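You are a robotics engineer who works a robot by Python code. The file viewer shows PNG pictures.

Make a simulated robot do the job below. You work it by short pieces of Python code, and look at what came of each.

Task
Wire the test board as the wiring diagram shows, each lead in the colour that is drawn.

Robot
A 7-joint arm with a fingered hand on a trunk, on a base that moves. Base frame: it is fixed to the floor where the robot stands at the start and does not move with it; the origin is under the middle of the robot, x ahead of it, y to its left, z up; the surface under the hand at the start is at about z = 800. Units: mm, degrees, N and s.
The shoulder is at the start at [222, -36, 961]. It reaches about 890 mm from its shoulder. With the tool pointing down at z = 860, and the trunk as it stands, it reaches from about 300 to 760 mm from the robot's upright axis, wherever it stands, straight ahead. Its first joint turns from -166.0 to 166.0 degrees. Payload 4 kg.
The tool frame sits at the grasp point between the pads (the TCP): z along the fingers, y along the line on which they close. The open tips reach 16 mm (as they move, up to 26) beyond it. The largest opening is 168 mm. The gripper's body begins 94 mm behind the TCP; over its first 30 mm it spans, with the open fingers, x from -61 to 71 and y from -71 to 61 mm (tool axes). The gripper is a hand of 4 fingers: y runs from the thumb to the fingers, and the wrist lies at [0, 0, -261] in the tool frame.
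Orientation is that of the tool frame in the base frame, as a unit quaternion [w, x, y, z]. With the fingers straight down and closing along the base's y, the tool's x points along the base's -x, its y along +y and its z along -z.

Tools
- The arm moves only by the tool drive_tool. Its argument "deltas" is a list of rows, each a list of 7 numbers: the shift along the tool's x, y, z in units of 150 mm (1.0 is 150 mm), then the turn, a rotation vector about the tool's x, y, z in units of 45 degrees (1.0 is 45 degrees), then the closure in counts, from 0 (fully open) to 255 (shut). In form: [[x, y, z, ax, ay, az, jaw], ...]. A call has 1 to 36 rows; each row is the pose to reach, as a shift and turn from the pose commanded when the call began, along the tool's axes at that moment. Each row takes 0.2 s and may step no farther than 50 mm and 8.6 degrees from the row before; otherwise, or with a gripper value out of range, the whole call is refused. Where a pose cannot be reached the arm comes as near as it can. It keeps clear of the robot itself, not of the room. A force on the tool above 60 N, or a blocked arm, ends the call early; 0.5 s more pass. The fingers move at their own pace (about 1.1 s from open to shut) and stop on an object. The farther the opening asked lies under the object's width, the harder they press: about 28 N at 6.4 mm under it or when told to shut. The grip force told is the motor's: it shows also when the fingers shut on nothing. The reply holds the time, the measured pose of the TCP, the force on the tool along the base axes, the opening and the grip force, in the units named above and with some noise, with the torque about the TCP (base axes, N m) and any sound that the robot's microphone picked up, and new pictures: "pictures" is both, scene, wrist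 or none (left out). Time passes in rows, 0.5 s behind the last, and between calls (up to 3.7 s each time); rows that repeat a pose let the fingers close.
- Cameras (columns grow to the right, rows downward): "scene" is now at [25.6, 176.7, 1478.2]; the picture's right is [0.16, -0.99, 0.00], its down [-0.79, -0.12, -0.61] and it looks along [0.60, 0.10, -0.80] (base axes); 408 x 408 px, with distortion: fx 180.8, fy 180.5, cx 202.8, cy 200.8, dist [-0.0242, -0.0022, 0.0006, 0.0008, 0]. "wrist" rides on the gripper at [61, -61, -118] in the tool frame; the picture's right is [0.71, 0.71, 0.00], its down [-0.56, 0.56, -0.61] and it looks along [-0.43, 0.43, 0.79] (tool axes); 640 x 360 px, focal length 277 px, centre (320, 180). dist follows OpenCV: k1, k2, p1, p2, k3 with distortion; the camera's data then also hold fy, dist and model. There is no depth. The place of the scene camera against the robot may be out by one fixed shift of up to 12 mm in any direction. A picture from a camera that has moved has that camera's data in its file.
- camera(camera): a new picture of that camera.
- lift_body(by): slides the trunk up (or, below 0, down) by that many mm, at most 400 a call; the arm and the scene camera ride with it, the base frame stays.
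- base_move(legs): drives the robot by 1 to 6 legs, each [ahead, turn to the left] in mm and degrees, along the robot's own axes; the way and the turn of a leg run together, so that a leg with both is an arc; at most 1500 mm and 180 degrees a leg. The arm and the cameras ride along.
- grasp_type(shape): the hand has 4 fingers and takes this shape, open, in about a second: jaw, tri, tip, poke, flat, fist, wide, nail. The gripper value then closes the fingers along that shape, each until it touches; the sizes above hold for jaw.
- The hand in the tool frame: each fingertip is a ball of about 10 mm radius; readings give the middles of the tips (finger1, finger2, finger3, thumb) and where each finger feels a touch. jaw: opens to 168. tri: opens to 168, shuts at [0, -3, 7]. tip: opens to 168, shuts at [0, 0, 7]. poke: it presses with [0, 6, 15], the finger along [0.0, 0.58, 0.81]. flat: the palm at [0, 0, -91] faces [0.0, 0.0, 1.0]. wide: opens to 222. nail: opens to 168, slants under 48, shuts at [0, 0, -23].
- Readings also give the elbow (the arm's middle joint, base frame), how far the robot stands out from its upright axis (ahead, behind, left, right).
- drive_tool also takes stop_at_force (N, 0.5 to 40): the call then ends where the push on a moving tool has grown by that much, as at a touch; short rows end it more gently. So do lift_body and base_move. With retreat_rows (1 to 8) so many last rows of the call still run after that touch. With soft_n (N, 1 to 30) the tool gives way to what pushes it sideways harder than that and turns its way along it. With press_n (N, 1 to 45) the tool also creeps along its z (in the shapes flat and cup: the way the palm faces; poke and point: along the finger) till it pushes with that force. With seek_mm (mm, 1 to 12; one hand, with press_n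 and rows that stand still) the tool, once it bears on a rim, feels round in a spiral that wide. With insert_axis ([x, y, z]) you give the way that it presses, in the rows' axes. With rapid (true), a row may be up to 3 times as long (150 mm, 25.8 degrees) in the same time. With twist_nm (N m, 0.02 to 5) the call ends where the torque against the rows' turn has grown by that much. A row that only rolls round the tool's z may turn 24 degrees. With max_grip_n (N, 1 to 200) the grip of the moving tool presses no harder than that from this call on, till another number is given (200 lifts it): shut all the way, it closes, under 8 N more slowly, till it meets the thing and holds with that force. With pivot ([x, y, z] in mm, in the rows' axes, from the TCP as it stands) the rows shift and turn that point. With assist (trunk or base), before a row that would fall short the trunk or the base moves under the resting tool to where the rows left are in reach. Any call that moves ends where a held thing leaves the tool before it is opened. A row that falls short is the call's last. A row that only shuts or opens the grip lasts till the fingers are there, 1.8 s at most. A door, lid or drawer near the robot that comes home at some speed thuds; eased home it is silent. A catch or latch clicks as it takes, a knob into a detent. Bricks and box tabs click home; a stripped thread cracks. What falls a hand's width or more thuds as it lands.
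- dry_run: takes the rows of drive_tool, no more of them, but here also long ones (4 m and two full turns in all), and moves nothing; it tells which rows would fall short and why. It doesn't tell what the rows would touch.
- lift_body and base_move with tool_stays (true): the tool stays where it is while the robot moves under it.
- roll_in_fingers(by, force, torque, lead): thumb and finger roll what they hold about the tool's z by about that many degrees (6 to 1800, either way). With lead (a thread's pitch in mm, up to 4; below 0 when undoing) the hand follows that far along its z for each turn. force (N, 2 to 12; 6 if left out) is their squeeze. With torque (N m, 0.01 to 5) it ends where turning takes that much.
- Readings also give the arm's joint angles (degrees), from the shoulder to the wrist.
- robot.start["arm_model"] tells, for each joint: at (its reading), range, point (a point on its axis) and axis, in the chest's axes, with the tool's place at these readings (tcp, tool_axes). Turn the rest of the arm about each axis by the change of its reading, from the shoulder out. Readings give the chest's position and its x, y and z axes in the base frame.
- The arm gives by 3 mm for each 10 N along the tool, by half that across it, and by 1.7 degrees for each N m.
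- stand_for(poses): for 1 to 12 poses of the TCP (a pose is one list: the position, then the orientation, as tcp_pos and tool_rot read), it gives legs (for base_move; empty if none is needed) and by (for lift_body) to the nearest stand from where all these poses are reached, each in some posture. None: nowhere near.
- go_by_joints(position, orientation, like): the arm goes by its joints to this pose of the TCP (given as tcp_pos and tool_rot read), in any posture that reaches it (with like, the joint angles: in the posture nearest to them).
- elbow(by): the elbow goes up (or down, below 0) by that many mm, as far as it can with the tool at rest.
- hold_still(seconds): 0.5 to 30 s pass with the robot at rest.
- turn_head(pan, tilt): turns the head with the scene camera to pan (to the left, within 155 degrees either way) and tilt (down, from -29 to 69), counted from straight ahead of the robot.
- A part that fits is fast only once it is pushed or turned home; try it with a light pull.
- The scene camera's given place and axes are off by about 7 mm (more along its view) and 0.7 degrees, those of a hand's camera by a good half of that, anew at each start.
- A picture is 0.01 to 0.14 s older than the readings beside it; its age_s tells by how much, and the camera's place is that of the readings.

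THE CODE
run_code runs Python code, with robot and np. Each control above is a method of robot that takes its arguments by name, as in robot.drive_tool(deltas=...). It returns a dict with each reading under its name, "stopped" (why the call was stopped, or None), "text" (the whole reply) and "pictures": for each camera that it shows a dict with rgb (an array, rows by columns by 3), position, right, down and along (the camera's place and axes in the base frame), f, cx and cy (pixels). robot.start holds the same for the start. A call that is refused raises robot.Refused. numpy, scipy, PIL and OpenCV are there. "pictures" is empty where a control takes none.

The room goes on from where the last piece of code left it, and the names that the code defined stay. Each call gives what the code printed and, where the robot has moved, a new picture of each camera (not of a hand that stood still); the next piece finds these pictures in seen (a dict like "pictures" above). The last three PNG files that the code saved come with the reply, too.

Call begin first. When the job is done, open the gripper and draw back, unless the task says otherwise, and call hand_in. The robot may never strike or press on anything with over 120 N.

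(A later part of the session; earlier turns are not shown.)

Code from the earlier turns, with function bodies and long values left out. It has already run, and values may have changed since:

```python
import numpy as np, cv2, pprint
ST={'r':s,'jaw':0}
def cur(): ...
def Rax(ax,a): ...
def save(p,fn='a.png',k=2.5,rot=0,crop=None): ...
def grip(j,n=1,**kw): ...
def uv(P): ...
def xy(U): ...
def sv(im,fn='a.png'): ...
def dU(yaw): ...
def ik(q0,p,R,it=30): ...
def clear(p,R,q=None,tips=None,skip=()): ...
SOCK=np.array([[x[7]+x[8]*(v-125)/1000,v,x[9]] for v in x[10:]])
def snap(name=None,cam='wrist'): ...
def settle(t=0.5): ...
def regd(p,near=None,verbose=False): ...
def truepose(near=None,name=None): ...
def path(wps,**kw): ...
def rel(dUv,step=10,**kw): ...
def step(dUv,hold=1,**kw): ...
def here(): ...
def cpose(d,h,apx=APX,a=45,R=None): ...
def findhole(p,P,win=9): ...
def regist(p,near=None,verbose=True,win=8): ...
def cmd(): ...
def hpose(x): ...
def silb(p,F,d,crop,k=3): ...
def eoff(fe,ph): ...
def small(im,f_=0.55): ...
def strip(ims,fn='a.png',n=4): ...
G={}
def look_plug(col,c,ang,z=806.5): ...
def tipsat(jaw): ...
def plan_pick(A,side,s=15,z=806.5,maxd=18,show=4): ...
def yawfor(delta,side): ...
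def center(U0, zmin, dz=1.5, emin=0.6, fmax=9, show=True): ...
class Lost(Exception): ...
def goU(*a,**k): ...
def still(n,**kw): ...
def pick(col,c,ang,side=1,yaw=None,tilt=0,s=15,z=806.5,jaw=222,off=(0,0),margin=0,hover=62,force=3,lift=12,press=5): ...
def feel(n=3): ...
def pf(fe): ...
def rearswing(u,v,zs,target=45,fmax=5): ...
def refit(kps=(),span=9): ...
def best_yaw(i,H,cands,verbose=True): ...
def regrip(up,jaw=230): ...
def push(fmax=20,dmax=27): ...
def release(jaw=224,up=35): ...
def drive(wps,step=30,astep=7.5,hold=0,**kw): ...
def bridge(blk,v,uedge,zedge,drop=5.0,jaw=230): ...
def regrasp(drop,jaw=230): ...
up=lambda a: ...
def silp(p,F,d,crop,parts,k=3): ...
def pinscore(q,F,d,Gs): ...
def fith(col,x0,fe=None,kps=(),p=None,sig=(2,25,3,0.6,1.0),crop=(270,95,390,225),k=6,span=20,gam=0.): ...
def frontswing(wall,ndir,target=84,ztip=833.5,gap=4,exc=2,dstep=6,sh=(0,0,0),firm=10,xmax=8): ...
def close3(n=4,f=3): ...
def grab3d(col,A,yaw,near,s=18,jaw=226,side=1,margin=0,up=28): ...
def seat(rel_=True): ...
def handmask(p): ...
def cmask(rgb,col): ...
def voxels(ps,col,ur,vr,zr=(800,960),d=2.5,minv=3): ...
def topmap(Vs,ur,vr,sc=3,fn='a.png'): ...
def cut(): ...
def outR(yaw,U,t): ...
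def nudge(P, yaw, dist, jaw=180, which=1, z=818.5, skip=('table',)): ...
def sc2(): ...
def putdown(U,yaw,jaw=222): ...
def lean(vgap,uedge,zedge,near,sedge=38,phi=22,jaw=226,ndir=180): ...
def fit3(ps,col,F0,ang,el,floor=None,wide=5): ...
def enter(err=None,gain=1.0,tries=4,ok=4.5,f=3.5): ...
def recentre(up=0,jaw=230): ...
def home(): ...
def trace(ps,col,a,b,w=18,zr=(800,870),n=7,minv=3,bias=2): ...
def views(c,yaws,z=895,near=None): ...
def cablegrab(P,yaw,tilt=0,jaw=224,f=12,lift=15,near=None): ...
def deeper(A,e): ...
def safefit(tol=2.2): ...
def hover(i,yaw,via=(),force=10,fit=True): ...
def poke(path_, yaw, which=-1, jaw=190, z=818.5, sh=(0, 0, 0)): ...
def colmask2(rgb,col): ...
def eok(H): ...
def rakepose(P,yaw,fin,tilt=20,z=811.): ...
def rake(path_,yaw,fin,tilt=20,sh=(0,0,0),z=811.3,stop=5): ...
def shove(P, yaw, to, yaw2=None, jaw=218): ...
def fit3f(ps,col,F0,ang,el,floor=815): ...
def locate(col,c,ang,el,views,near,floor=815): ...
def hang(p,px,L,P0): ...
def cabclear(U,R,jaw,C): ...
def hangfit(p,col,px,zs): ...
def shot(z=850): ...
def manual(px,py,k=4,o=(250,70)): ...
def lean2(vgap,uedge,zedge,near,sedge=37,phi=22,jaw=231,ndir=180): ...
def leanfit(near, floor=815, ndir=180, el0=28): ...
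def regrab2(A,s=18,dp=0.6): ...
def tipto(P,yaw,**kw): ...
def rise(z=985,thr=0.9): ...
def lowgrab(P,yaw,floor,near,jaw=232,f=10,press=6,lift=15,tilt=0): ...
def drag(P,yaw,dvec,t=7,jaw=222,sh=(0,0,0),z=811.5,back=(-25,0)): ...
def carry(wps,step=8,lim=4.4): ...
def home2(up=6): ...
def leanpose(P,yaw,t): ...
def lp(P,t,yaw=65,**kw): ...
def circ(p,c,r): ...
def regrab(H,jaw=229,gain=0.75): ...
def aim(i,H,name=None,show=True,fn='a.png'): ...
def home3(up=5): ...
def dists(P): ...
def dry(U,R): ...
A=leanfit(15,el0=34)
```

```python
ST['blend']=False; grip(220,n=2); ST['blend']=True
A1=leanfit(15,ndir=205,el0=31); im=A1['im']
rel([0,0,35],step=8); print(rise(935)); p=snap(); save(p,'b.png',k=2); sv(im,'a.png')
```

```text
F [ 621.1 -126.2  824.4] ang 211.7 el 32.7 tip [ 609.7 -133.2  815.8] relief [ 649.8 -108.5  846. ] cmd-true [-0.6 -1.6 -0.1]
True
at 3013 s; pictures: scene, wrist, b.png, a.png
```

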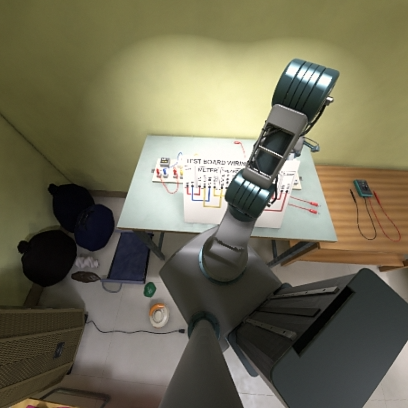

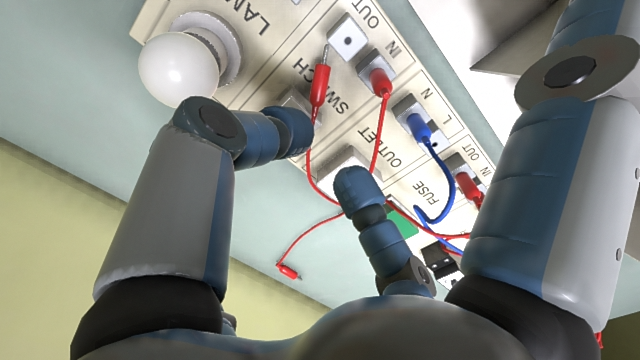

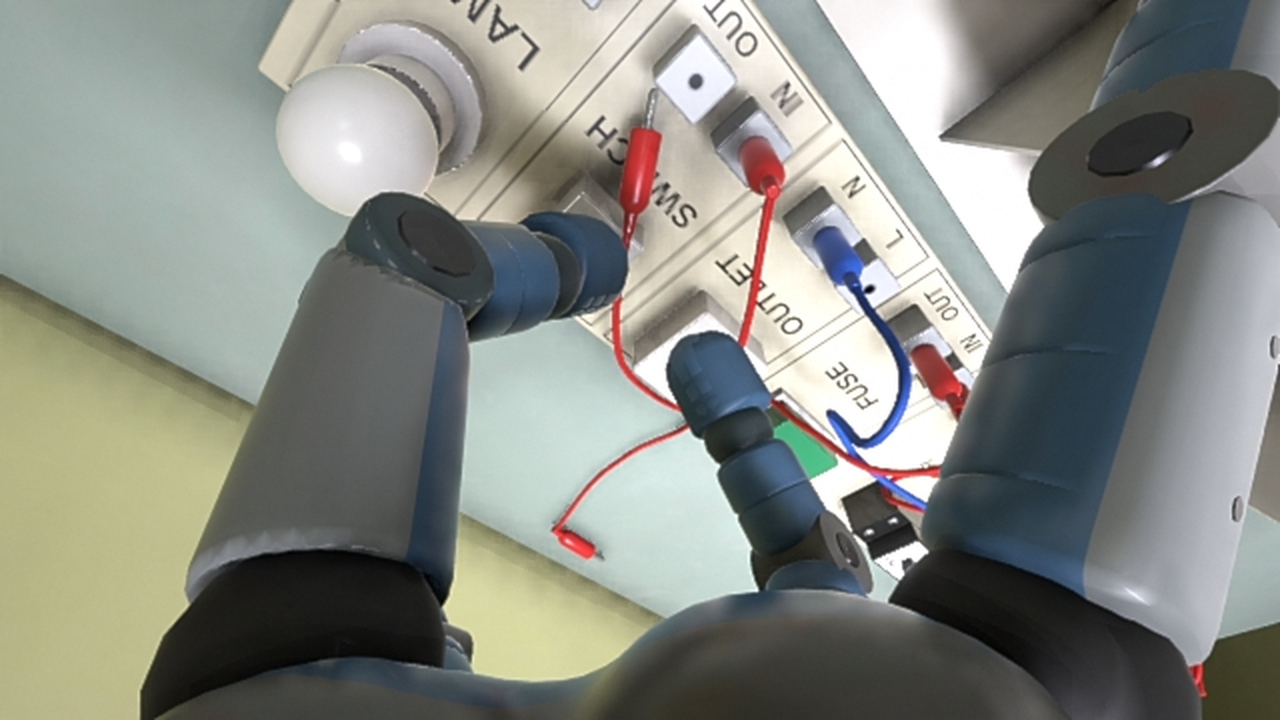

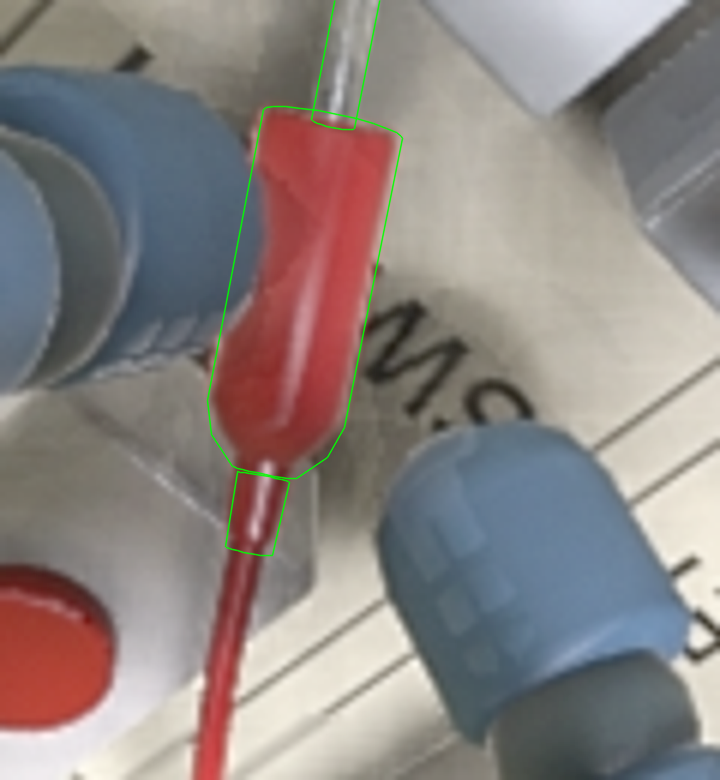

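```python
def views(vs,near,jaw=190):
    ps=[]; grip(jaw,max_grip_n=200)
    for U,y in vs:
        r=goU(U,y,step=12,astep=6,hold=2,margin=3); ps.append(regd(snap(),near)); print(U,y,uv(r['mean force']),'off' in ps[-1])
    return ps
ps=views([([640,-122,925],-20),([636,-122,915],10),([632,-120,932],48)],15)
A=fit3f(ps,'r',A1['F'],211,31)
sv(np.vstack([p['rgb'] for p in ps]),'a.png')
for y in (10,20,26,32):
    P=A['F']-18*A['d']; print(y,clear(xy(P+[0,0,6.9]),dU(y),tips=tipsat(226))[:3])
```

```text
[640, -122, 925] -20 [ 0.6 -0.1 -0.3] True
[636, -122, 915] 10 [ 0.   0.2 -0.6] True
[632, -120, 932] 48 [-0.4  0.2 -0.3] True
  F [ 620.5 -127.3  826.1] ang 212.3 el 26.8 tip [ 608.4 -134.9  818.8] relief [ 650.7 -108.2  844.1]
  lowered by 1.9 [ 620.8 -126.7  824.1]
10 [(-0.5, 'lamp', 'f3'), (6.3, 'switch', 'f3'), (7.2, 'board', 'f1')]
20 [(-5.5, 'lamp', 'f3'), (3.1, 'switch', 'f3'), (7.2, 'board', 'f1')]
26 [(-6.7, 'lamp', 'f3'), (1.1, 'switch', 'f3'), (7.2, 'board', 'f1')]
32 [(-6.3, 'lamp', 'f3'), (-0.8, 'switch', 'f3'), (4.2, 'plugs', 'f1')]
at 3019 s; pictures: scene, wrist, b.png, a.png
```

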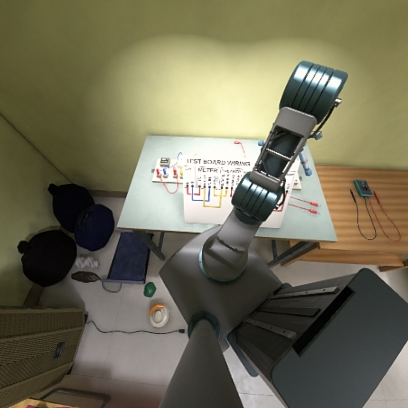

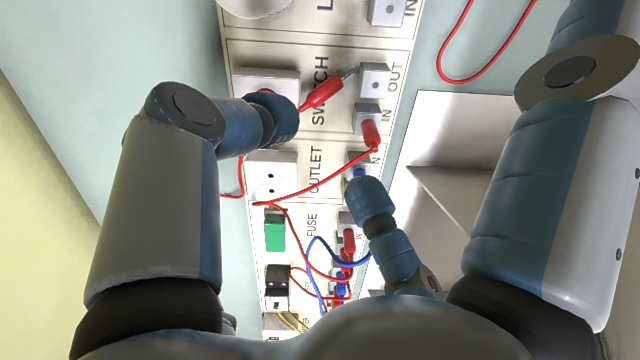

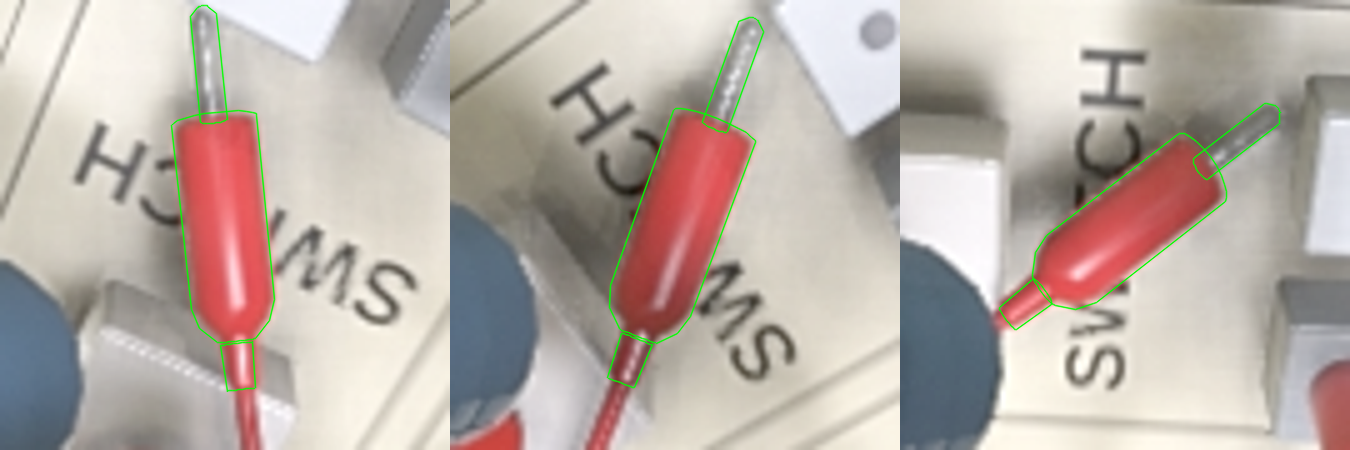

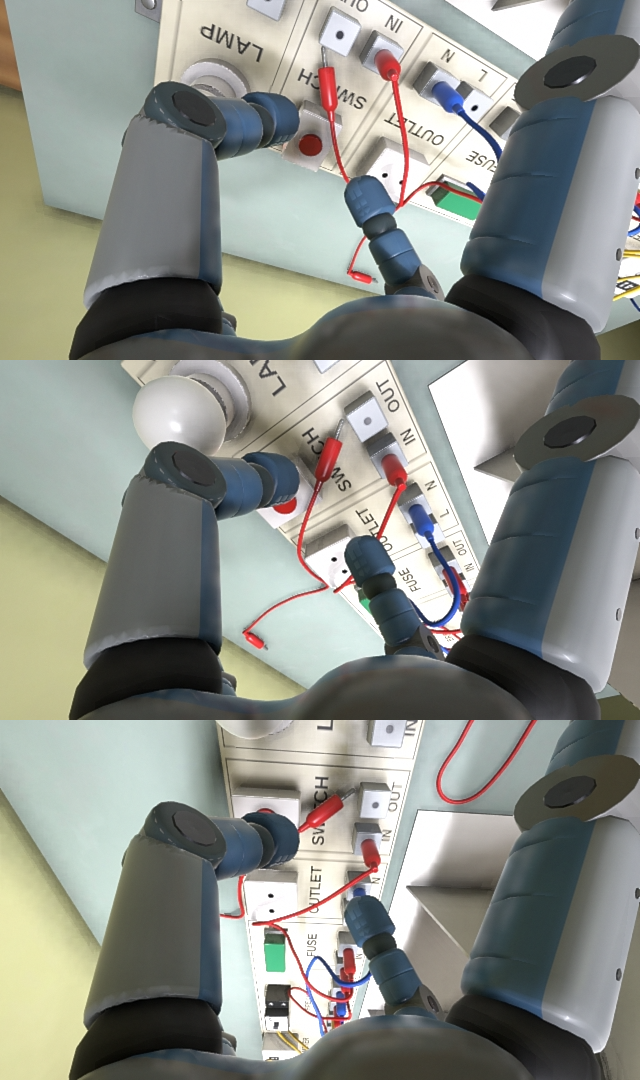

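```python
P=A['F']-18*A['d']
for y in (0,5,10,15,20):
    for roll in (0,-6,-12):
        R=dU(y)@Rax([1,0,0],roll); U=P-uv(R@np.array([0,0,6.9]))
        print(y,roll,uv(R[:,2]).round(2),clear(xy(U),R,tips=tipsat(228))[:3])
```

```text
0 0 [ 0.  0. -1.] [(7.2, 'board', 'f1'), (7.4, 'lamp', 'f3'), (7.6, 'switch', 'f1')]
0 -6 [ 0.   0.1 -1. ] [(5.1, 'lamp', 'f3'), (5.3, 'board', 'f3'), (7.6, 'switch', 'f1')]
0 -12 [ 0.   0.2 -1. ] [(3.4, 'board', 'f3'), (3.5, 'lamp', 'f3'), (7.6, 'switch', 'f1')]
5 0 [ 0.  0. -1.] [(3.4, 'lamp', 'f3'), (7.2, 'board', 'f1'), (7.6, 'switch', 'f3')]
5 -6 [-0.   0.1 -1. ] [(0.5, 'lamp', 'f3'), (5.3, 'board', 'f3'), (7.5, 'switch', 'f3')]
5 -12 [-0.   0.2 -1. ] [(-1.6, 'lamp', 'f3'), (3.4, 'board', 'f3'), (7.5, 'switch', 'f3')]
10 0 [ 0.  0. -1.] [(-0.1, 'lamp', 'f3'), (6.1, 'switch', 'f3'), (7.2, 'board', 'f1')]
10 -6 [-0.   0.1 -1. ] [(-3.6, 'lamp', 'f3'), (5.3, 'board', 'f3'), (6.0, 'switch', 'f3')]
10 -12 [-0.   0.2 -1. ] [(-6.2, 'lamp', 'f3'), (3.4, 'board', 'f3'), (6.0, 'switch', 'f3')]
15 0 [ 0.  0. -1.] [(-3.0, 'lamp', 'f3'), (4.5, 'switch', 'f3'), (7.2, 'board', 'f1')]
15 -6 [-0.   0.1 -1. ] [(-7.0, 'lamp', 'f3'), (4.5, 'switch', 'f3'), (5.3, 'board', 'f3')]
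15 -12 [-0.1  0.2 -1. ] [(-10.2, 'lamp', 'f3'), (3.4, 'board', 'f3'), (4.4, 'switch', 'f3')]
20 0 [ 0.  0. -1.] [(-5.0, 'lamp', 'f3'), (3.0, 'switch', 'f3'), (7.2, 'board', 'f1')]
20 -6 [-0.   0.1 -1. ] [(-9.5, 'lamp', 'f3'), (3.0, 'switch', 'f3'), (5.3, 'board', 'f3')]
20 -12 [-0.1  0.2 -1. ] [(-13.2, 'lamp', 'f3'), (2.9, 'switch', 'f3'), (3.4, 'board', 'f3')]
at 3019 s; pictures: none, as the robot has not moved
```

```python
for y in (12,17,22):
    for roll in (6,10,14):
        R=dU(y)@Rax([1,0,0],roll); U=P-uv(R@np.array([0,0,6.9]))
        q,e=ik(ST['r']['joint angles'],xy(U),R,it=60)
        print(y,roll,uv(R[:,2]).round(2),clear(xy(U),R,q,tips=tipsat(227))[:4])
V=trace(ps,'r',(600,-92),(665,-25),w=14,zr=(830,920),n=8)
```

```text
12 6 [ 0.  -0.1 -1. ] [(3.6, 'lamp', 'f3'), (5.2, 'board', 'f1'), (5.5, 'switch', 'f3'), (11.5, 'plugs', 'f1')]
12 10 [ 0.  -0.2 -1. ] [(3.9, 'board', 'f1'), (5.5, 'switch', 'f3'), (7.5, 'lamp', 'f3'), (9.9, 'plugs', 'f1')]
12 14 [ 0.1 -0.2 -1. ] [(2.7, 'board', 'f1'), (5.4, 'switch', 'f3'), (8.7, 'plugs', 'f1'), (11.6, 'socks', 'f1')]
17 6 [ 0.  -0.1 -1. ] [(1.5, 'lamp', 'f3'), (4.0, 'switch', 'f3'), (5.2, 'board', 'f1'), (7.6, 'plugs', 'f1')]
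17 10 [ 0.1 -0.2 -1. ] [(3.9, 'board', 'f1'), (3.9, 'switch', 'f3'), (5.6, 'plugs', 'f1'), (5.8, 'lamp', 'f3')]
17 14 [ 0.1 -0.2 -1. ] [(2.7, 'board', 'f1'), (3.9, 'switch', 'f3'), (4.0, 'plugs', 'f1'), (8.4, 'socks', 'f1')]
22 6 [ 0.  -0.1 -1. ] [(0.2, 'lamp', 'f3'), (2.4, 'switch', 'f3'), (4.7, 'plugs', 'f1'), (5.2, 'board', 'f1')]
22 10 [ 0.1 -0.2 -1. ] [(2.3, 'plugs', 'f1'), (2.3, 'switch', 'f3'), (3.9, 'board', 'f1'), (4.6, 'lamp', 'f3')]
22 14 [ 0.1 -0.2 -1. ] [(0.2, 'plugs', 'f1'), (2.3, 'switch', 'f3'), (2.7, 'board', 'f1'), (5.3, 'socks', 'f1')]
   [597.2 -88.5 852.5] [ 2.7  2.6 15.9] 714
   [608.5 -82.2 877.5] [1.7 1.6 6. ] 159
   [618.5 -72.2 877.5] [1.6 1.7 5.4] 154
   [626.  -62.2 871.2] [1.  1.3 3.1] 57
   [654.8 -51.  886.2] [0.6 0.6 0.6] 3
   [662.2 -41.  876.2] [1.6 1.7 4.6] 75
   [671.  -31.  869.4] [2.4 2.4 5.4] 144
at 3019 s; pictures: none, as the robot has not moved
```

```python
def grab3r(col,A,R,near,s=18,jaw=226,side=1,margin=0,up=28):
    P=A['F']-s*A['d']; U=P-uv(R@np.array([0,0,6.9]))
    print('  clear',clear(xy(U),R,tips=tipsat(jaw))[:3])
    goU(U+[0,0,up+25],R,margin=3,step=15); grip(jaw); goU(U+[0,0,up],R,hold=1,margin=2)
    t,_,p=truepose(near); sh=(here()[0]-t)*[1,1,0] if 'off' in p else np.zeros(3); print('  shift',sh); G['sh']=sh
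    goU(U+sh+[0,0,8],R,margin=margin,step=6); ST['blend']=False
    r=path([(U+sh,R)],step=2,hold=1,stop_at_force=3); im0=snap()['rgb'][95:225,270:390]
    close3(); ST['blend']=True; fe=feel(3)
    if fe is None: strip([im0,snap()['rgb'][95:225,270:390]]); raise Lost('no grasp')
    dt=R.T@xy(A['d']); x=[s,np.degrees(np.arctan2(dt[2],dt[0])),0,0,0]
    H=fith(col,x,fe,span=6,sig=(3,8,5,0.6,1.5),gam=0.5*np.degrees(np.arcsin(dt[1]))); print('  grabbed',pf(fe),H['x']); G.update(col=col,side=side,H=H); strip([im0,H['im']]); return H
goU([634,-118,932],15,step=12,astep=6,margin=3); grip(227)
H=grab3r('r',deeper(A,0.3),dU(15)@Rax([1,0,0],8),15,s=18,jaw=227); print(eok(H))
```

```text
clear [(4.2, 'lamp', 'f3'), (4.3, 'board', 'f1'), (4.4, 'switch', 'f3')]
  shift [-1.3 -1.6 -0. ]
  grabbed off [-0.   0.9] y 0.6 chord 12.9 dist 27.1 zc 7.1 [17.7 30.7 -5.4  1.1 -0.1]
True
at 3031 s; pictures: scene, wrist, a.png
```

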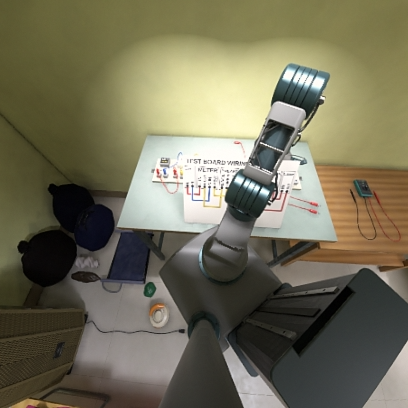

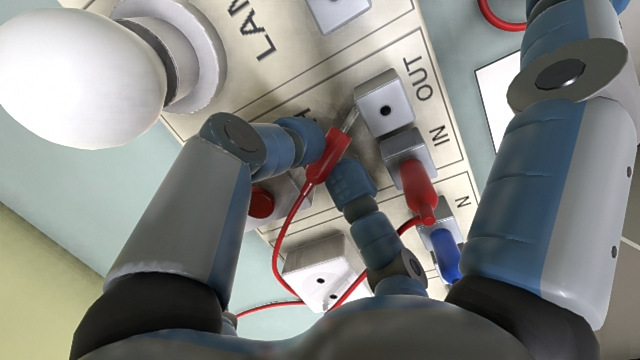

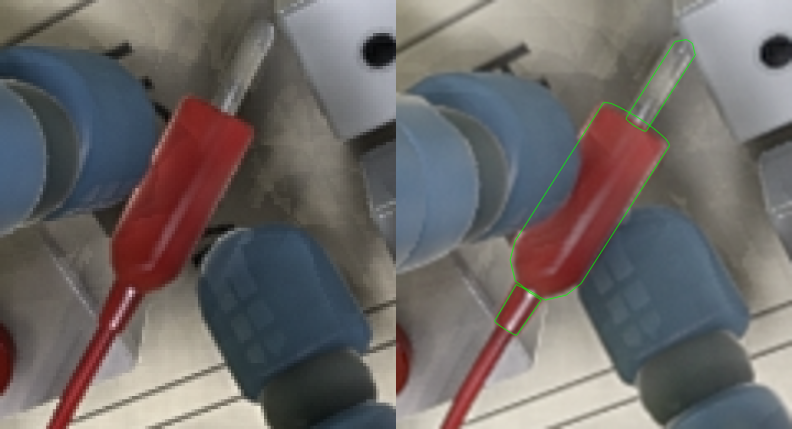

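```python
rel([1.5,0,5]); rel([0,0,20]); goU(here()[0],0,margin=0); H=refit(span=4)
H=frontswing((SOCK[15,0]+11.2,SOCK[15,1]),180,target=85,ztip=831.5,gap=3)
```

```text
refit [17.5 35.9 -2.5  1.1 -0.2] tip [27.3 -0.4 26.4] off [-0.   0.7] y 0.7 chord 12.4 dist 27.1 zc 7.1
  swing a42+0:49 s18 e-0 F1.5 | a48+0:55 s16 e-1 F0.1 | a54+0:56 s16 e-1 F0.6 | a60+0:61 s15 e-1 F0.8 | a66+0:64 s15 e-1 F0.8 | a72+0:68 s15 e-0 F0.7 | a78+0:74 s15 e0 F0.7 | a84+0:83 s14 e0 F0.4 | a85+0:85 s13 e0 F0.6
  refit [14.4 77.2 -3.4 -0.3  0.3] tip [ 6.5 -2.1 36.6] off [-0.1 -0.1] y -0.0 chord 11.2 dist 21.4 zc 6.4
at 3052 s; pictures: scene, wrist, a.png
```

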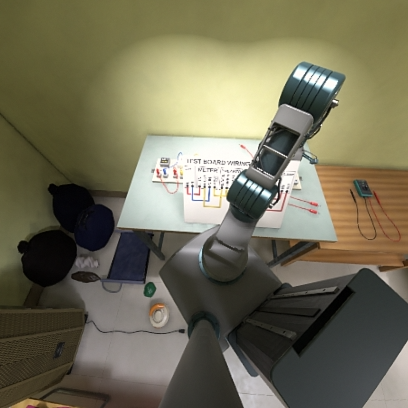

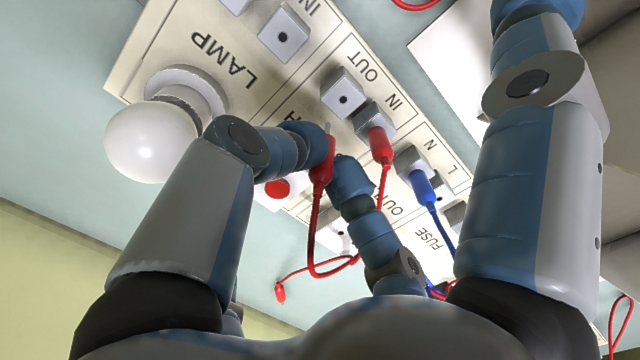

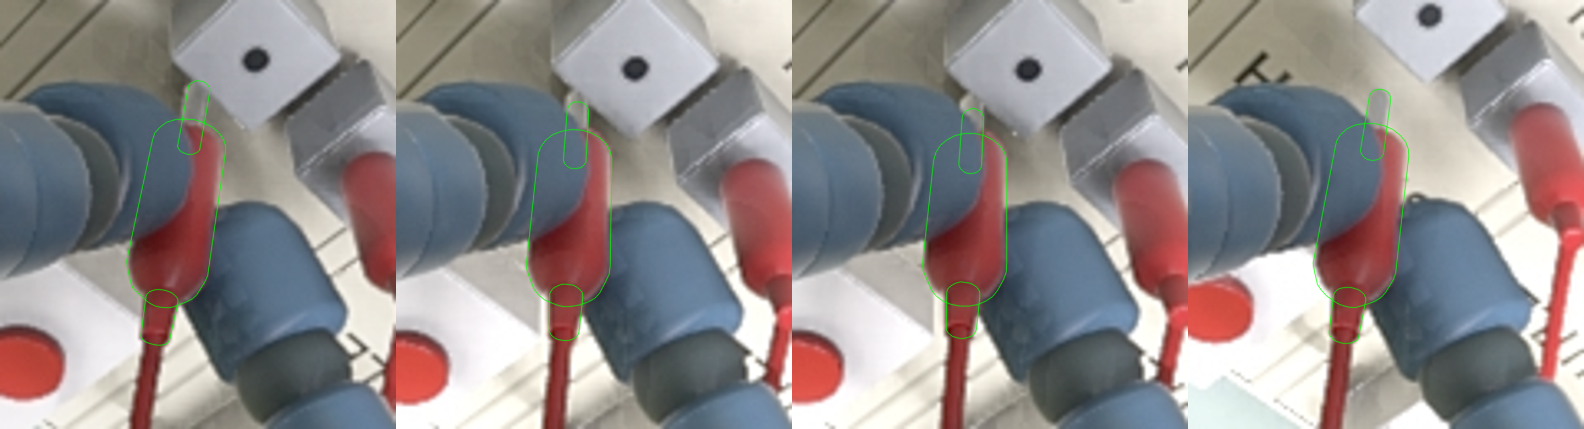

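```python
Vb=voxels(ps,'b',(560,720),(-60,130),zr=(845,990),d=2.5,minv=3); Vr=voxels(ps,'r',(560,720),(-110,130),zr=(845,990),d=2.5,minv=3)
for nm,V in (('b',Vb),('r',Vr)):
    for v in np.arange(-55,110,12):
        m=V[abs(V[:,1]-v)<2.5]
        if len(m): print(nm,v,np.median(m,0),m.min(0),m.max(0),len(m))
best_yaw(12,G['H'],[-150,-120,-90,-75,-60,-45,-30,-15,0,15,30,45,60]);
```

```text
b -55 [595.  -55.  852.5] [592.5 -55.  847.5] [610.  -55.  947.5] 11
b -43 [596.2 -45.  845. ] [592.5 -45.  845. ] [615. -45. 940.] 4
b -31 [620. -30. 925.] [620.  -32.5 922.5] [622.5 -30.  927.5] 6
b -19 [622.5 -18.8 913.8] [622.5 -20.  912.5] [622.5 -17.5 915. ] 2
r -43 [662.5 -42.5 880. ] [657.5 -45.  875. ] [667.5 -42.5 887.5] 17
r -31 [672.5 -30.  870. ] [662.5 -32.5 860. ] [685.  -30.  877.5] 56
r -19 [685. -20. 860.] [667.5 -20.  852.5] [692.5 -17.5 865. ] 50
r -7 [687.5  -7.5 847.5] [675.   -7.5 845. ] [697.5  -5.  852.5] 56
   (-150, (-10.0, 'fuse', 'f0'), 11, np.float64(0.0))
   (-120, (3.5, 'fuse', 'f0'), -12, np.float64(0.3))
   (-90, (-6.1, 'plugs', 'f0'), -38, np.float64(0.0))
   (-75, (-8.0, 'card', 'cam'), -52, np.float64(0.3))
   (-60, (-21.1, 'card', 'cam'), -66, np.float64(0.0))
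   (-45, (-21.7, 'card', 'cam'), -80, np.float64(0.0))
   (-30, (-21.4, 'gusR', 'cam'), -94, np.float64(0.3))
   (-15, (-23.4, 'card', 'cam'), -108, np.float64(0.4))
   (0, (-14.2, 'card', 'wrist'), -121, np.float64(0.2))
   (15, (-10.0, 'plugs', 'f3'), -135, np.float64(0.2))
   (30, (-3.5, 'plugs', 'f3'), -148, np.float64(0.1))
   (45, (4.2, 'plugs', 'f3'), -158, np.float64(0.2))
   (60, (11.1, 'plugs', 'f3'), -168, np.float64(0.2))
at 3052 s; pictures: none, as the robot has not moved
```

```python
grip(255,n=3,max_grip_n=10); U0=here()[0]
for U,y in [([U0[0]+8,U0[1],930],0),([640,-120,998],0),([640,-100,998],55),([612,-13,998],55)]:
    r=goU(U,y,step=12,astep=5,margin=4,hold=2); print(U,uv(r['mean force']),pf(feel(1)))
p=snap(); save(p,'a.png',k=2)
```

```text
[np.float64(621.026504885965), np.float64(-129.80314696419353), 930] [-0.1  0.5  0.1] off [ 0.3 -0.2] y 0.3 chord 12.4 dist 21.4 zc 6.4
[640, -120, 998] [-0.3  0.2  0.1] off [ 0.  -0.2] y 0.0 chord 12.2 dist 21.4 zc 6.4
[640, -100, 998] [ 0.3  0.2 -0.2] off [ 0.1 -0.9] y 0.8 chord 12.3 dist 21.1 zc 6.3
[612, -13, 998] [ 0.1  0.2 -0.3] off [ 0.1 -0.9] y -0.1 chord 13.0 dist 21.1 zc 6.3
at 3061 s; pictures: scene, wrist, a.png
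```

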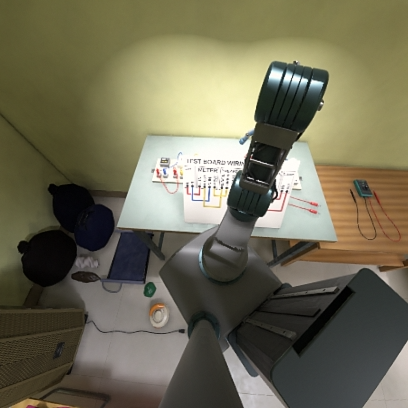

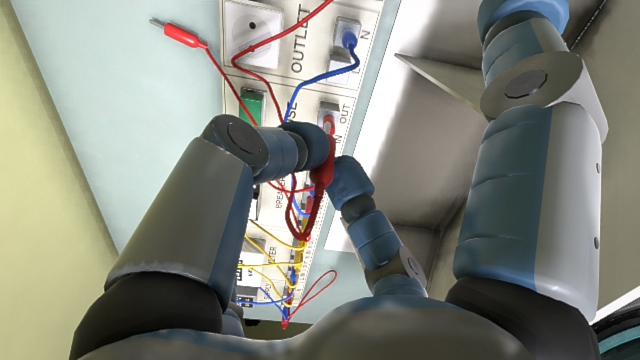

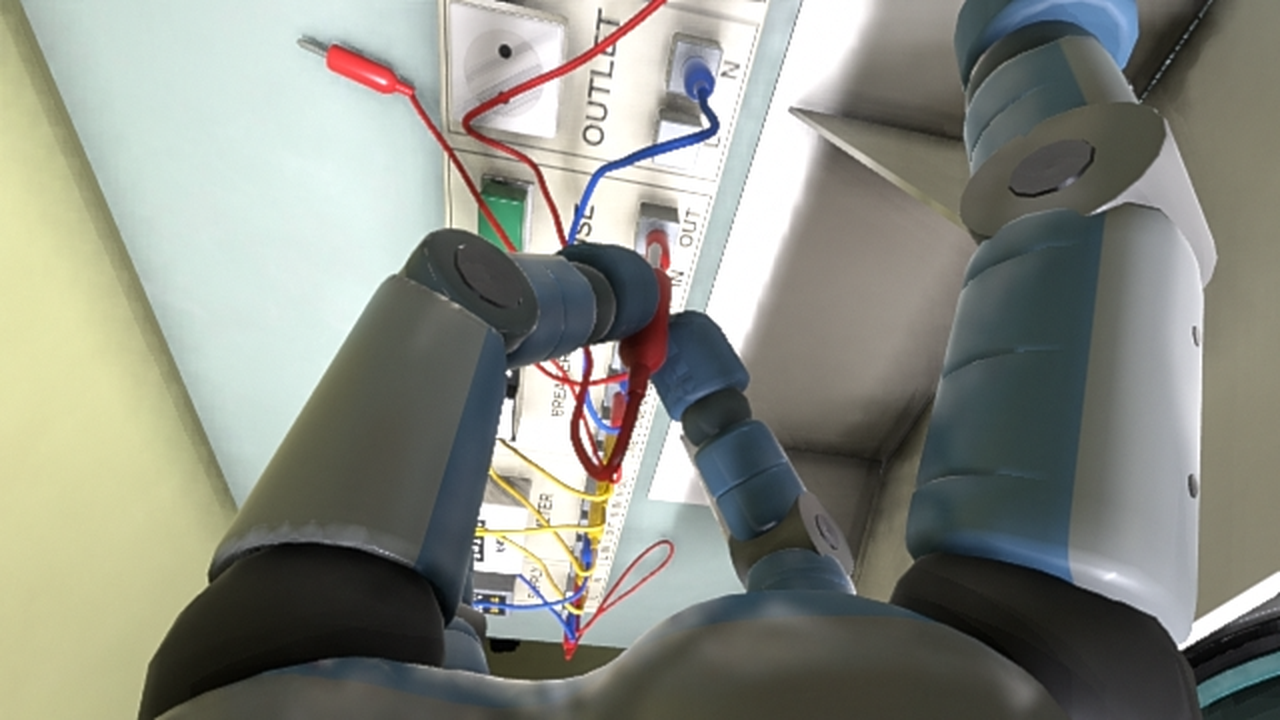

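```python
H=safefit(); ims=[]
for z in (935,900,872):
    r=tipto([SOCK[12,0]-3,SOCK[12,1],z],55,step=10,astep=4,hold=2,margin=2); print(z,uv(r['mean force']),pf(feel(1))); ims.append(snap()['rgb'])
sv(np.vstack(ims),'a.png')
```

```text
935 [0.2 0.2 0.3] off [ 0.6 -0.8] y 0.0 chord 12.1 dist 21.1 zc 6.3
900 [ 0.1 -0.  -0.6] off [-0.2 -0.9] y 0.3 chord 12.0 dist 21.7 zc 6.2
872 [ 0.2 -0.4 -0.2] off [-0.1  0.1] y -0.1 chord 12.3 dist 21.2 zc 6.3
at 3066 s; pictures: scene, wrist, a.png
```

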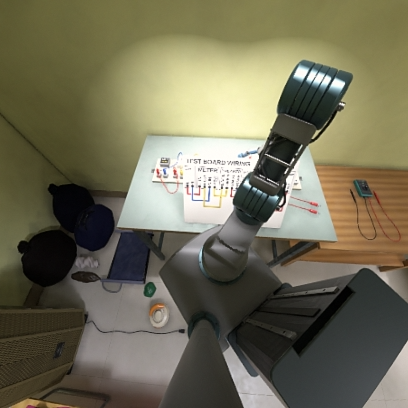

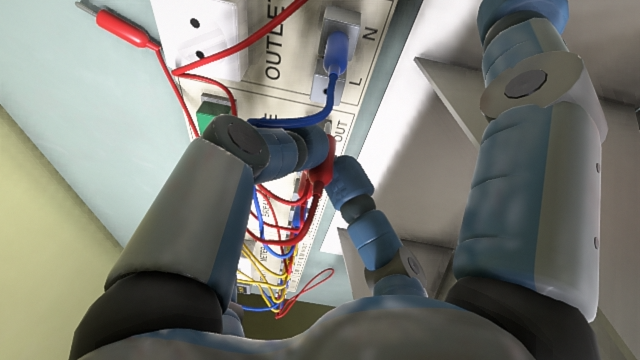

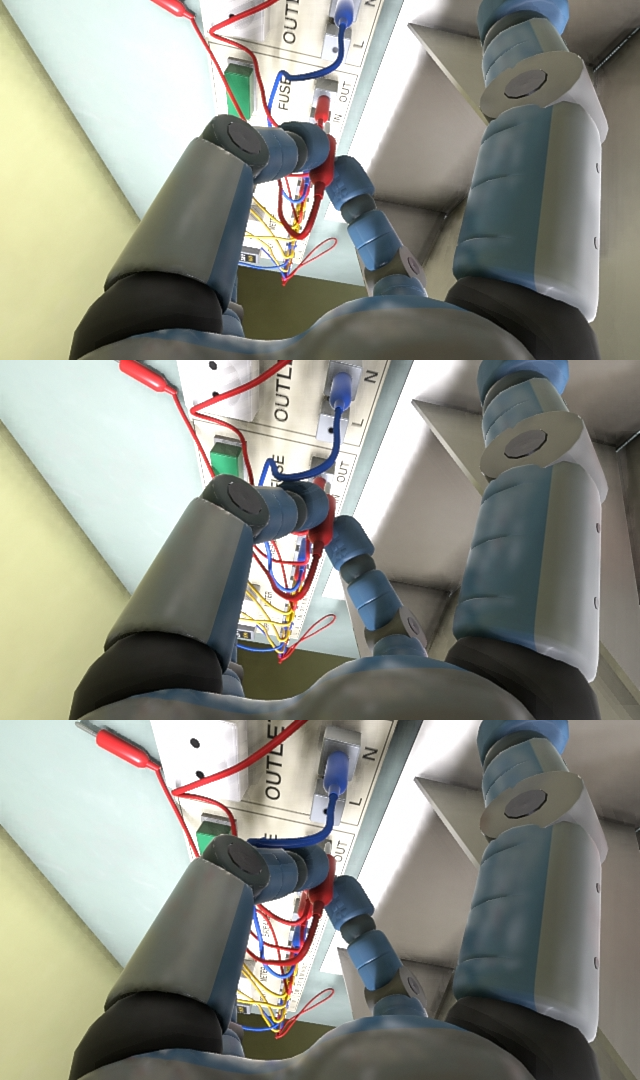

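```python
err=hover(12,55,force=10,fit=True); print(uv(settle(1)['mean force'])); save(snap(),'b.png',k=2)
```

```text
holes []
  using last offset [0. 0. 0.]
  tip - hole [-0.  -1.4 12. ] plug dir [ -0.6  -1.1 -57.3]
  holes []
  using last offset [0. 0. 0.]
  tip - hole [0.5 1.  7.2] plug dir [ -0.5  -1.  -57.3]
  x [13.6 75.1 -3.8 -0.3  0.5]
[ 0.   0.2 -0.1]
at 3071 s; pictures: scene, wrist, a.png, b.png
```

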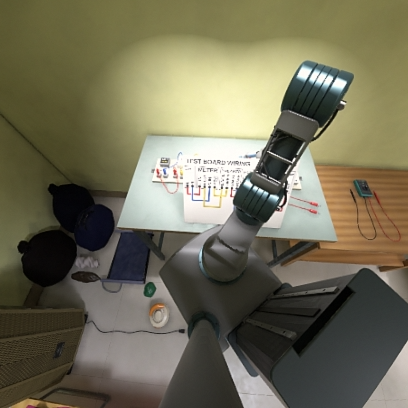

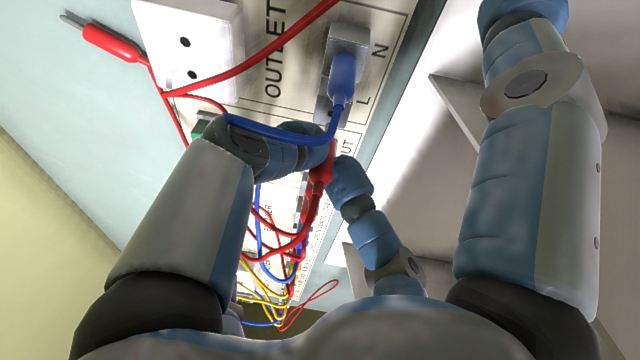

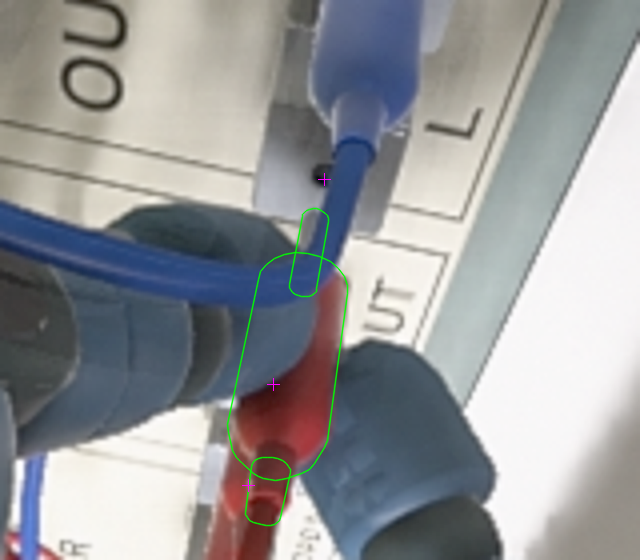

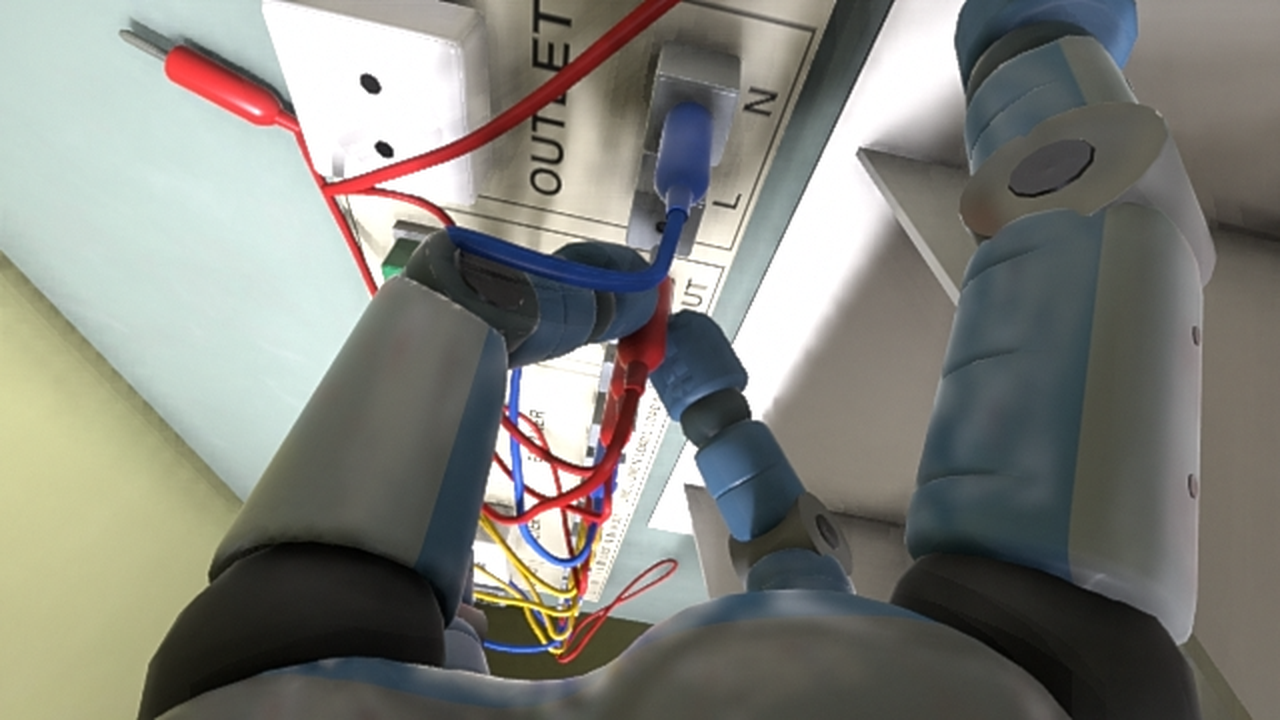

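```python
manual(323,175.5); d=enter(err=None,tries=1)
```

```text
off [-0.5  0.8  0. ] err [0.  1.7 7.2]
STOPPED stopped in row 17: the force on the tool changed by as much as was ask
  depth 2.9 F [-0.1 -0.7  1.1] off [-0.4 -0.7] y 0.1 chord 11.4 dist 21.2 zc 6.3
  refit [ 9.2 64.6 -4.6  0.6  0.8] tip [10.  -1.4 29.9] off [ 0.  -0.7] y 0.2 chord 11.5 dist 21.2 zc 6.3
  holes []
  using last offset [-0.5  0.8  0. ]
  tip - hole [-3.9 -3.7  0.2] plug dir [ -5.7 -10.1 -56.1]
at 3078 s; pictures: scene, wrist, a.png
```

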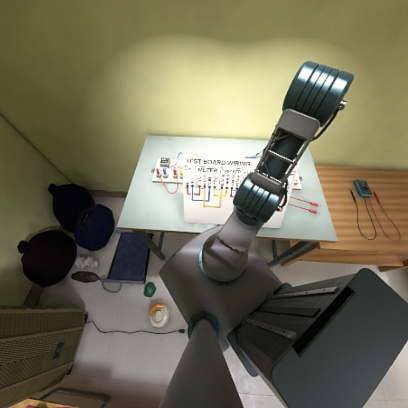

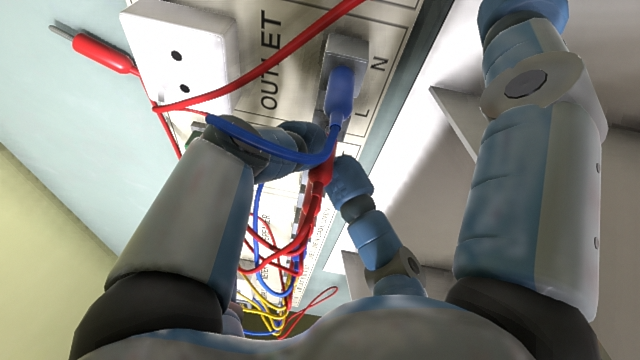

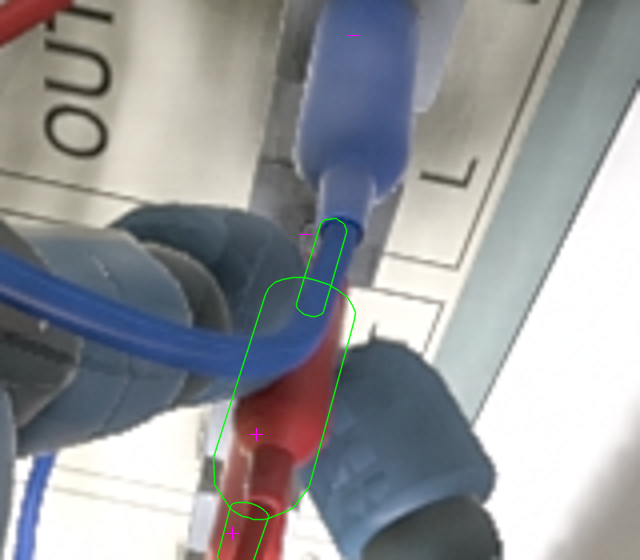

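```python
ims=[snap()['rgb'].astype(float) for i in range(4)]; im=np.mean(ims,0); im=(255*(im/255)**0.7).astype(np.uint8)
save(im,'a.png',k=10,crop=(295,100,365,200))
```

```text
at 3078 s; pictures: a.png
```

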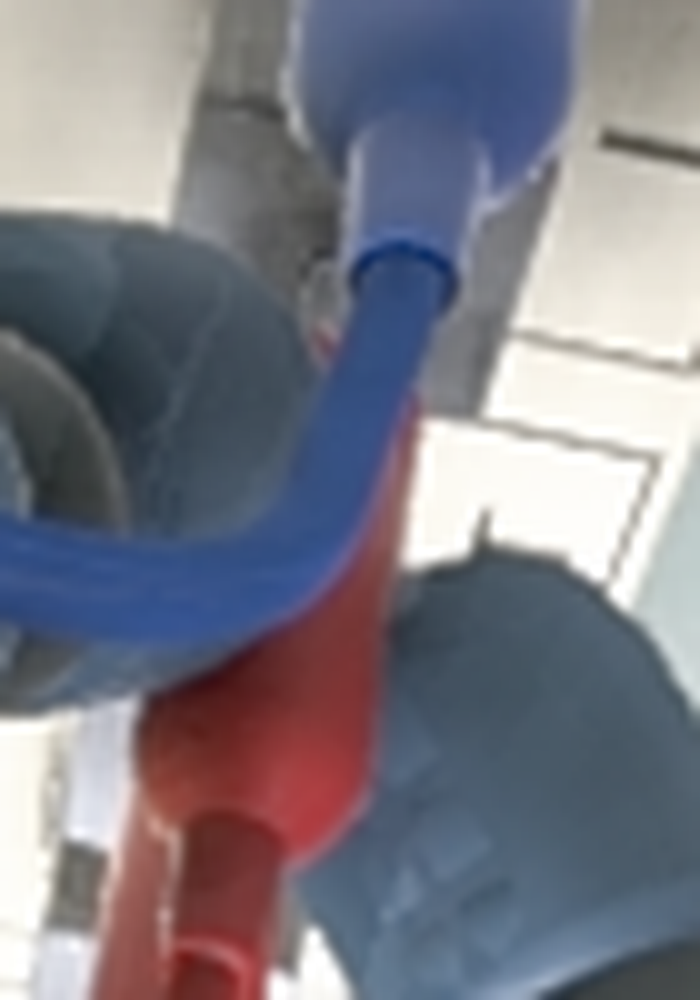

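```python
def setH(x):
    x=np.array(x,float); F,d=hpose(x); G['H']=dict(x=x,F=F,d=d,tip=F+16*d); return G['H']
setH([13.6,75.1,-3.8,-0.3,0.5]); ims=[]
grip(255,n=4,max_grip_n=12)
for k in range(5):
    r=step([0,0,-1.1],hold=3); F=uv(r['mean force']); print(round(G['ztop']-here()[0][2],1),round(G['ztop']-uv(cur()[0])[2],1),F,pf(feel(1))); ims.append(snap()['rgb'][100:200,295:365])
    if F[2]>5.5: break
sv(cv2.resize((255*(np.hstack(ims)/255)**0.7).astype(np.uint8),None,fx=4.5,fy=4.5,interpolation=cv2.INTER_CUBIC))
```

```text
4.0 3.2 [-0.2 -1.1  2.4] off [ 0.2 -1.2] y 0.1 chord 11.4 dist 21.2 zc 6.3
5.1 4.9 [-0.2 -0.8  4.2] off [-0.1 -0.6] y 0.0 chord 12.5 dist 21.2 zc 6.3
6.2 6.3 [ 0.3 -1.   3. ] off [-0.1 -0.8] y -0.5 chord 12.1 dist 21.2 zc 6.3
7.3 7.6 [0.1 0.  2.7] off [ 0.  -0.3] y -0.1 chord 12.8 dist 21.2 zc 6.3
8.4 8.7 [-0.2 -0.9  4.4] off [-0.1 -0.8] y 0.2 chord 11.0 dist 21.2 zc 6.3
at 3083 s; pictures: scene, wrist, a.png
```

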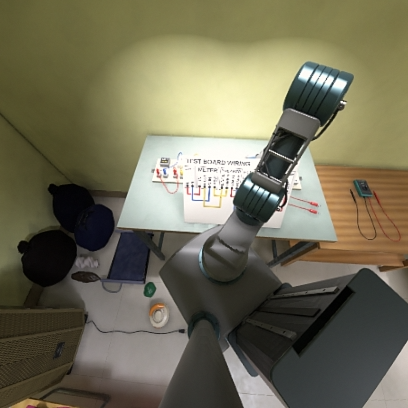

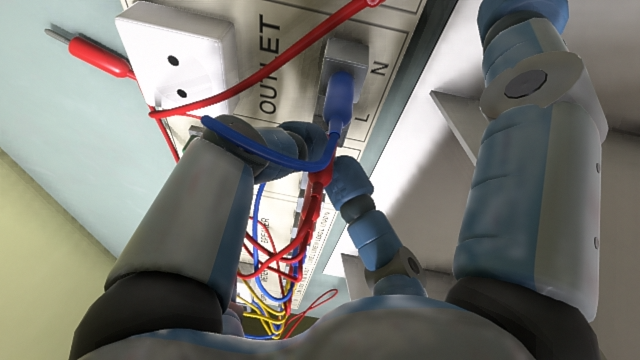

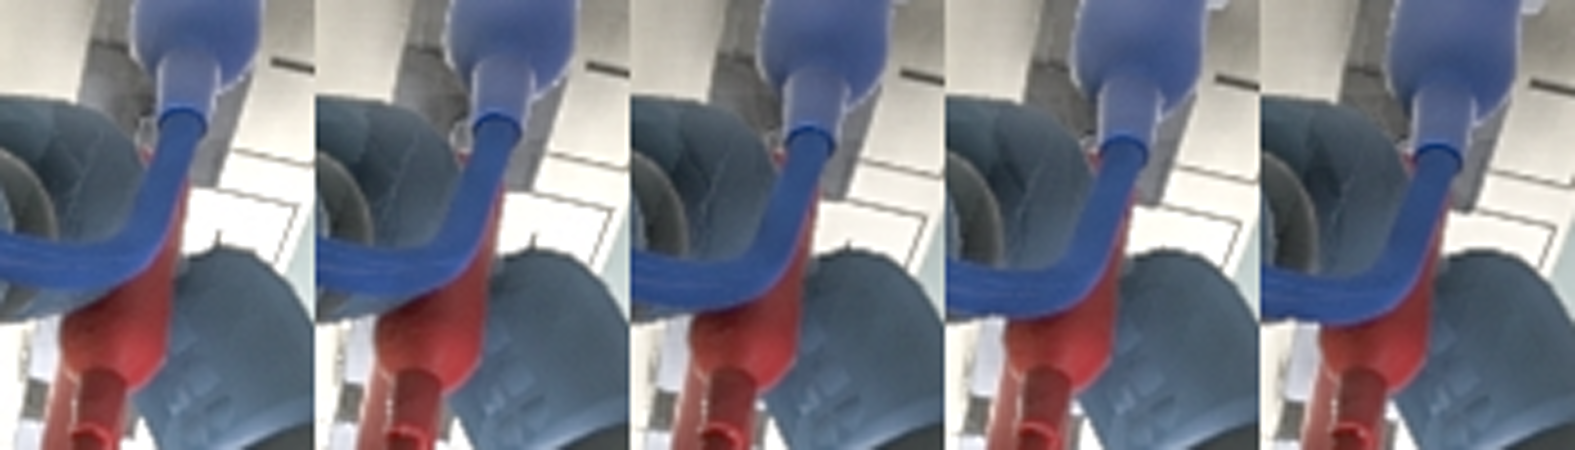

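```python
ok=home3()
```

```text
push (cmd depth, depth, Fz, Fside) [(10.4, 8.7, 7.0, 1.5)]
  touch [None, [-0.2, 6.1, 5.8], None, [0.2, -7.0, 6.4]]
not sliding
at 3086 s; pictures: scene, wrist
```

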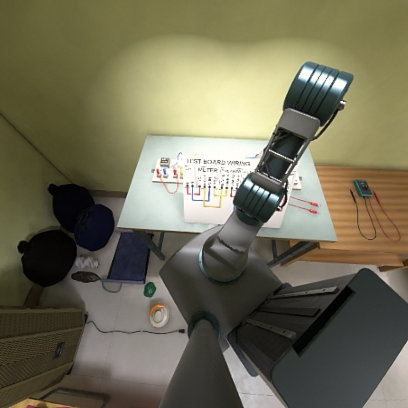

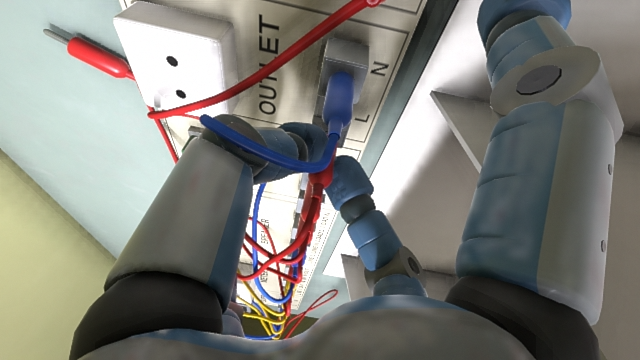

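```python
step([0,0,2.0],hold=2); print(uv(ST['r']['mean force']))
grip(232,n=2); r=settle(1); print('open',uv(r['mean force']),r.get('touch')); im0=snap()['rgb'][70:230,260:400]
rel([0,0,5],step=3,hold=1); G['ztop']+=5
for k in range(4):
    grip(255,n=3,max_grip_n=15)
    if ST['r']['grip_force']>10: break
r=settle(1); print('  regrip',pf(feel(2)),uv(r['mean force']),'cmd depth',G['ztop']-here()[0][2]); im1=snap()['rgb'][70:230,260:400]
sv(cv2.resize((255*(np.hstack([im0,im1])/255)**0.75).astype(np.uint8),None,fx=5,fy=5,interpolation=cv2.INTER_CUBIC))
```

```text
[-0.3 -1.6  3.3]
open [-0.3 -0.3  0.1] None
  regrip off [-0.1 -0.1] y 0.2 chord 12.2 dist 25.1 zc 6.7 [ 0.8 -0.4 -0.1] cmd depth 8.54356160386692
at 3092 s; pictures: scene, wrist, a.png
```

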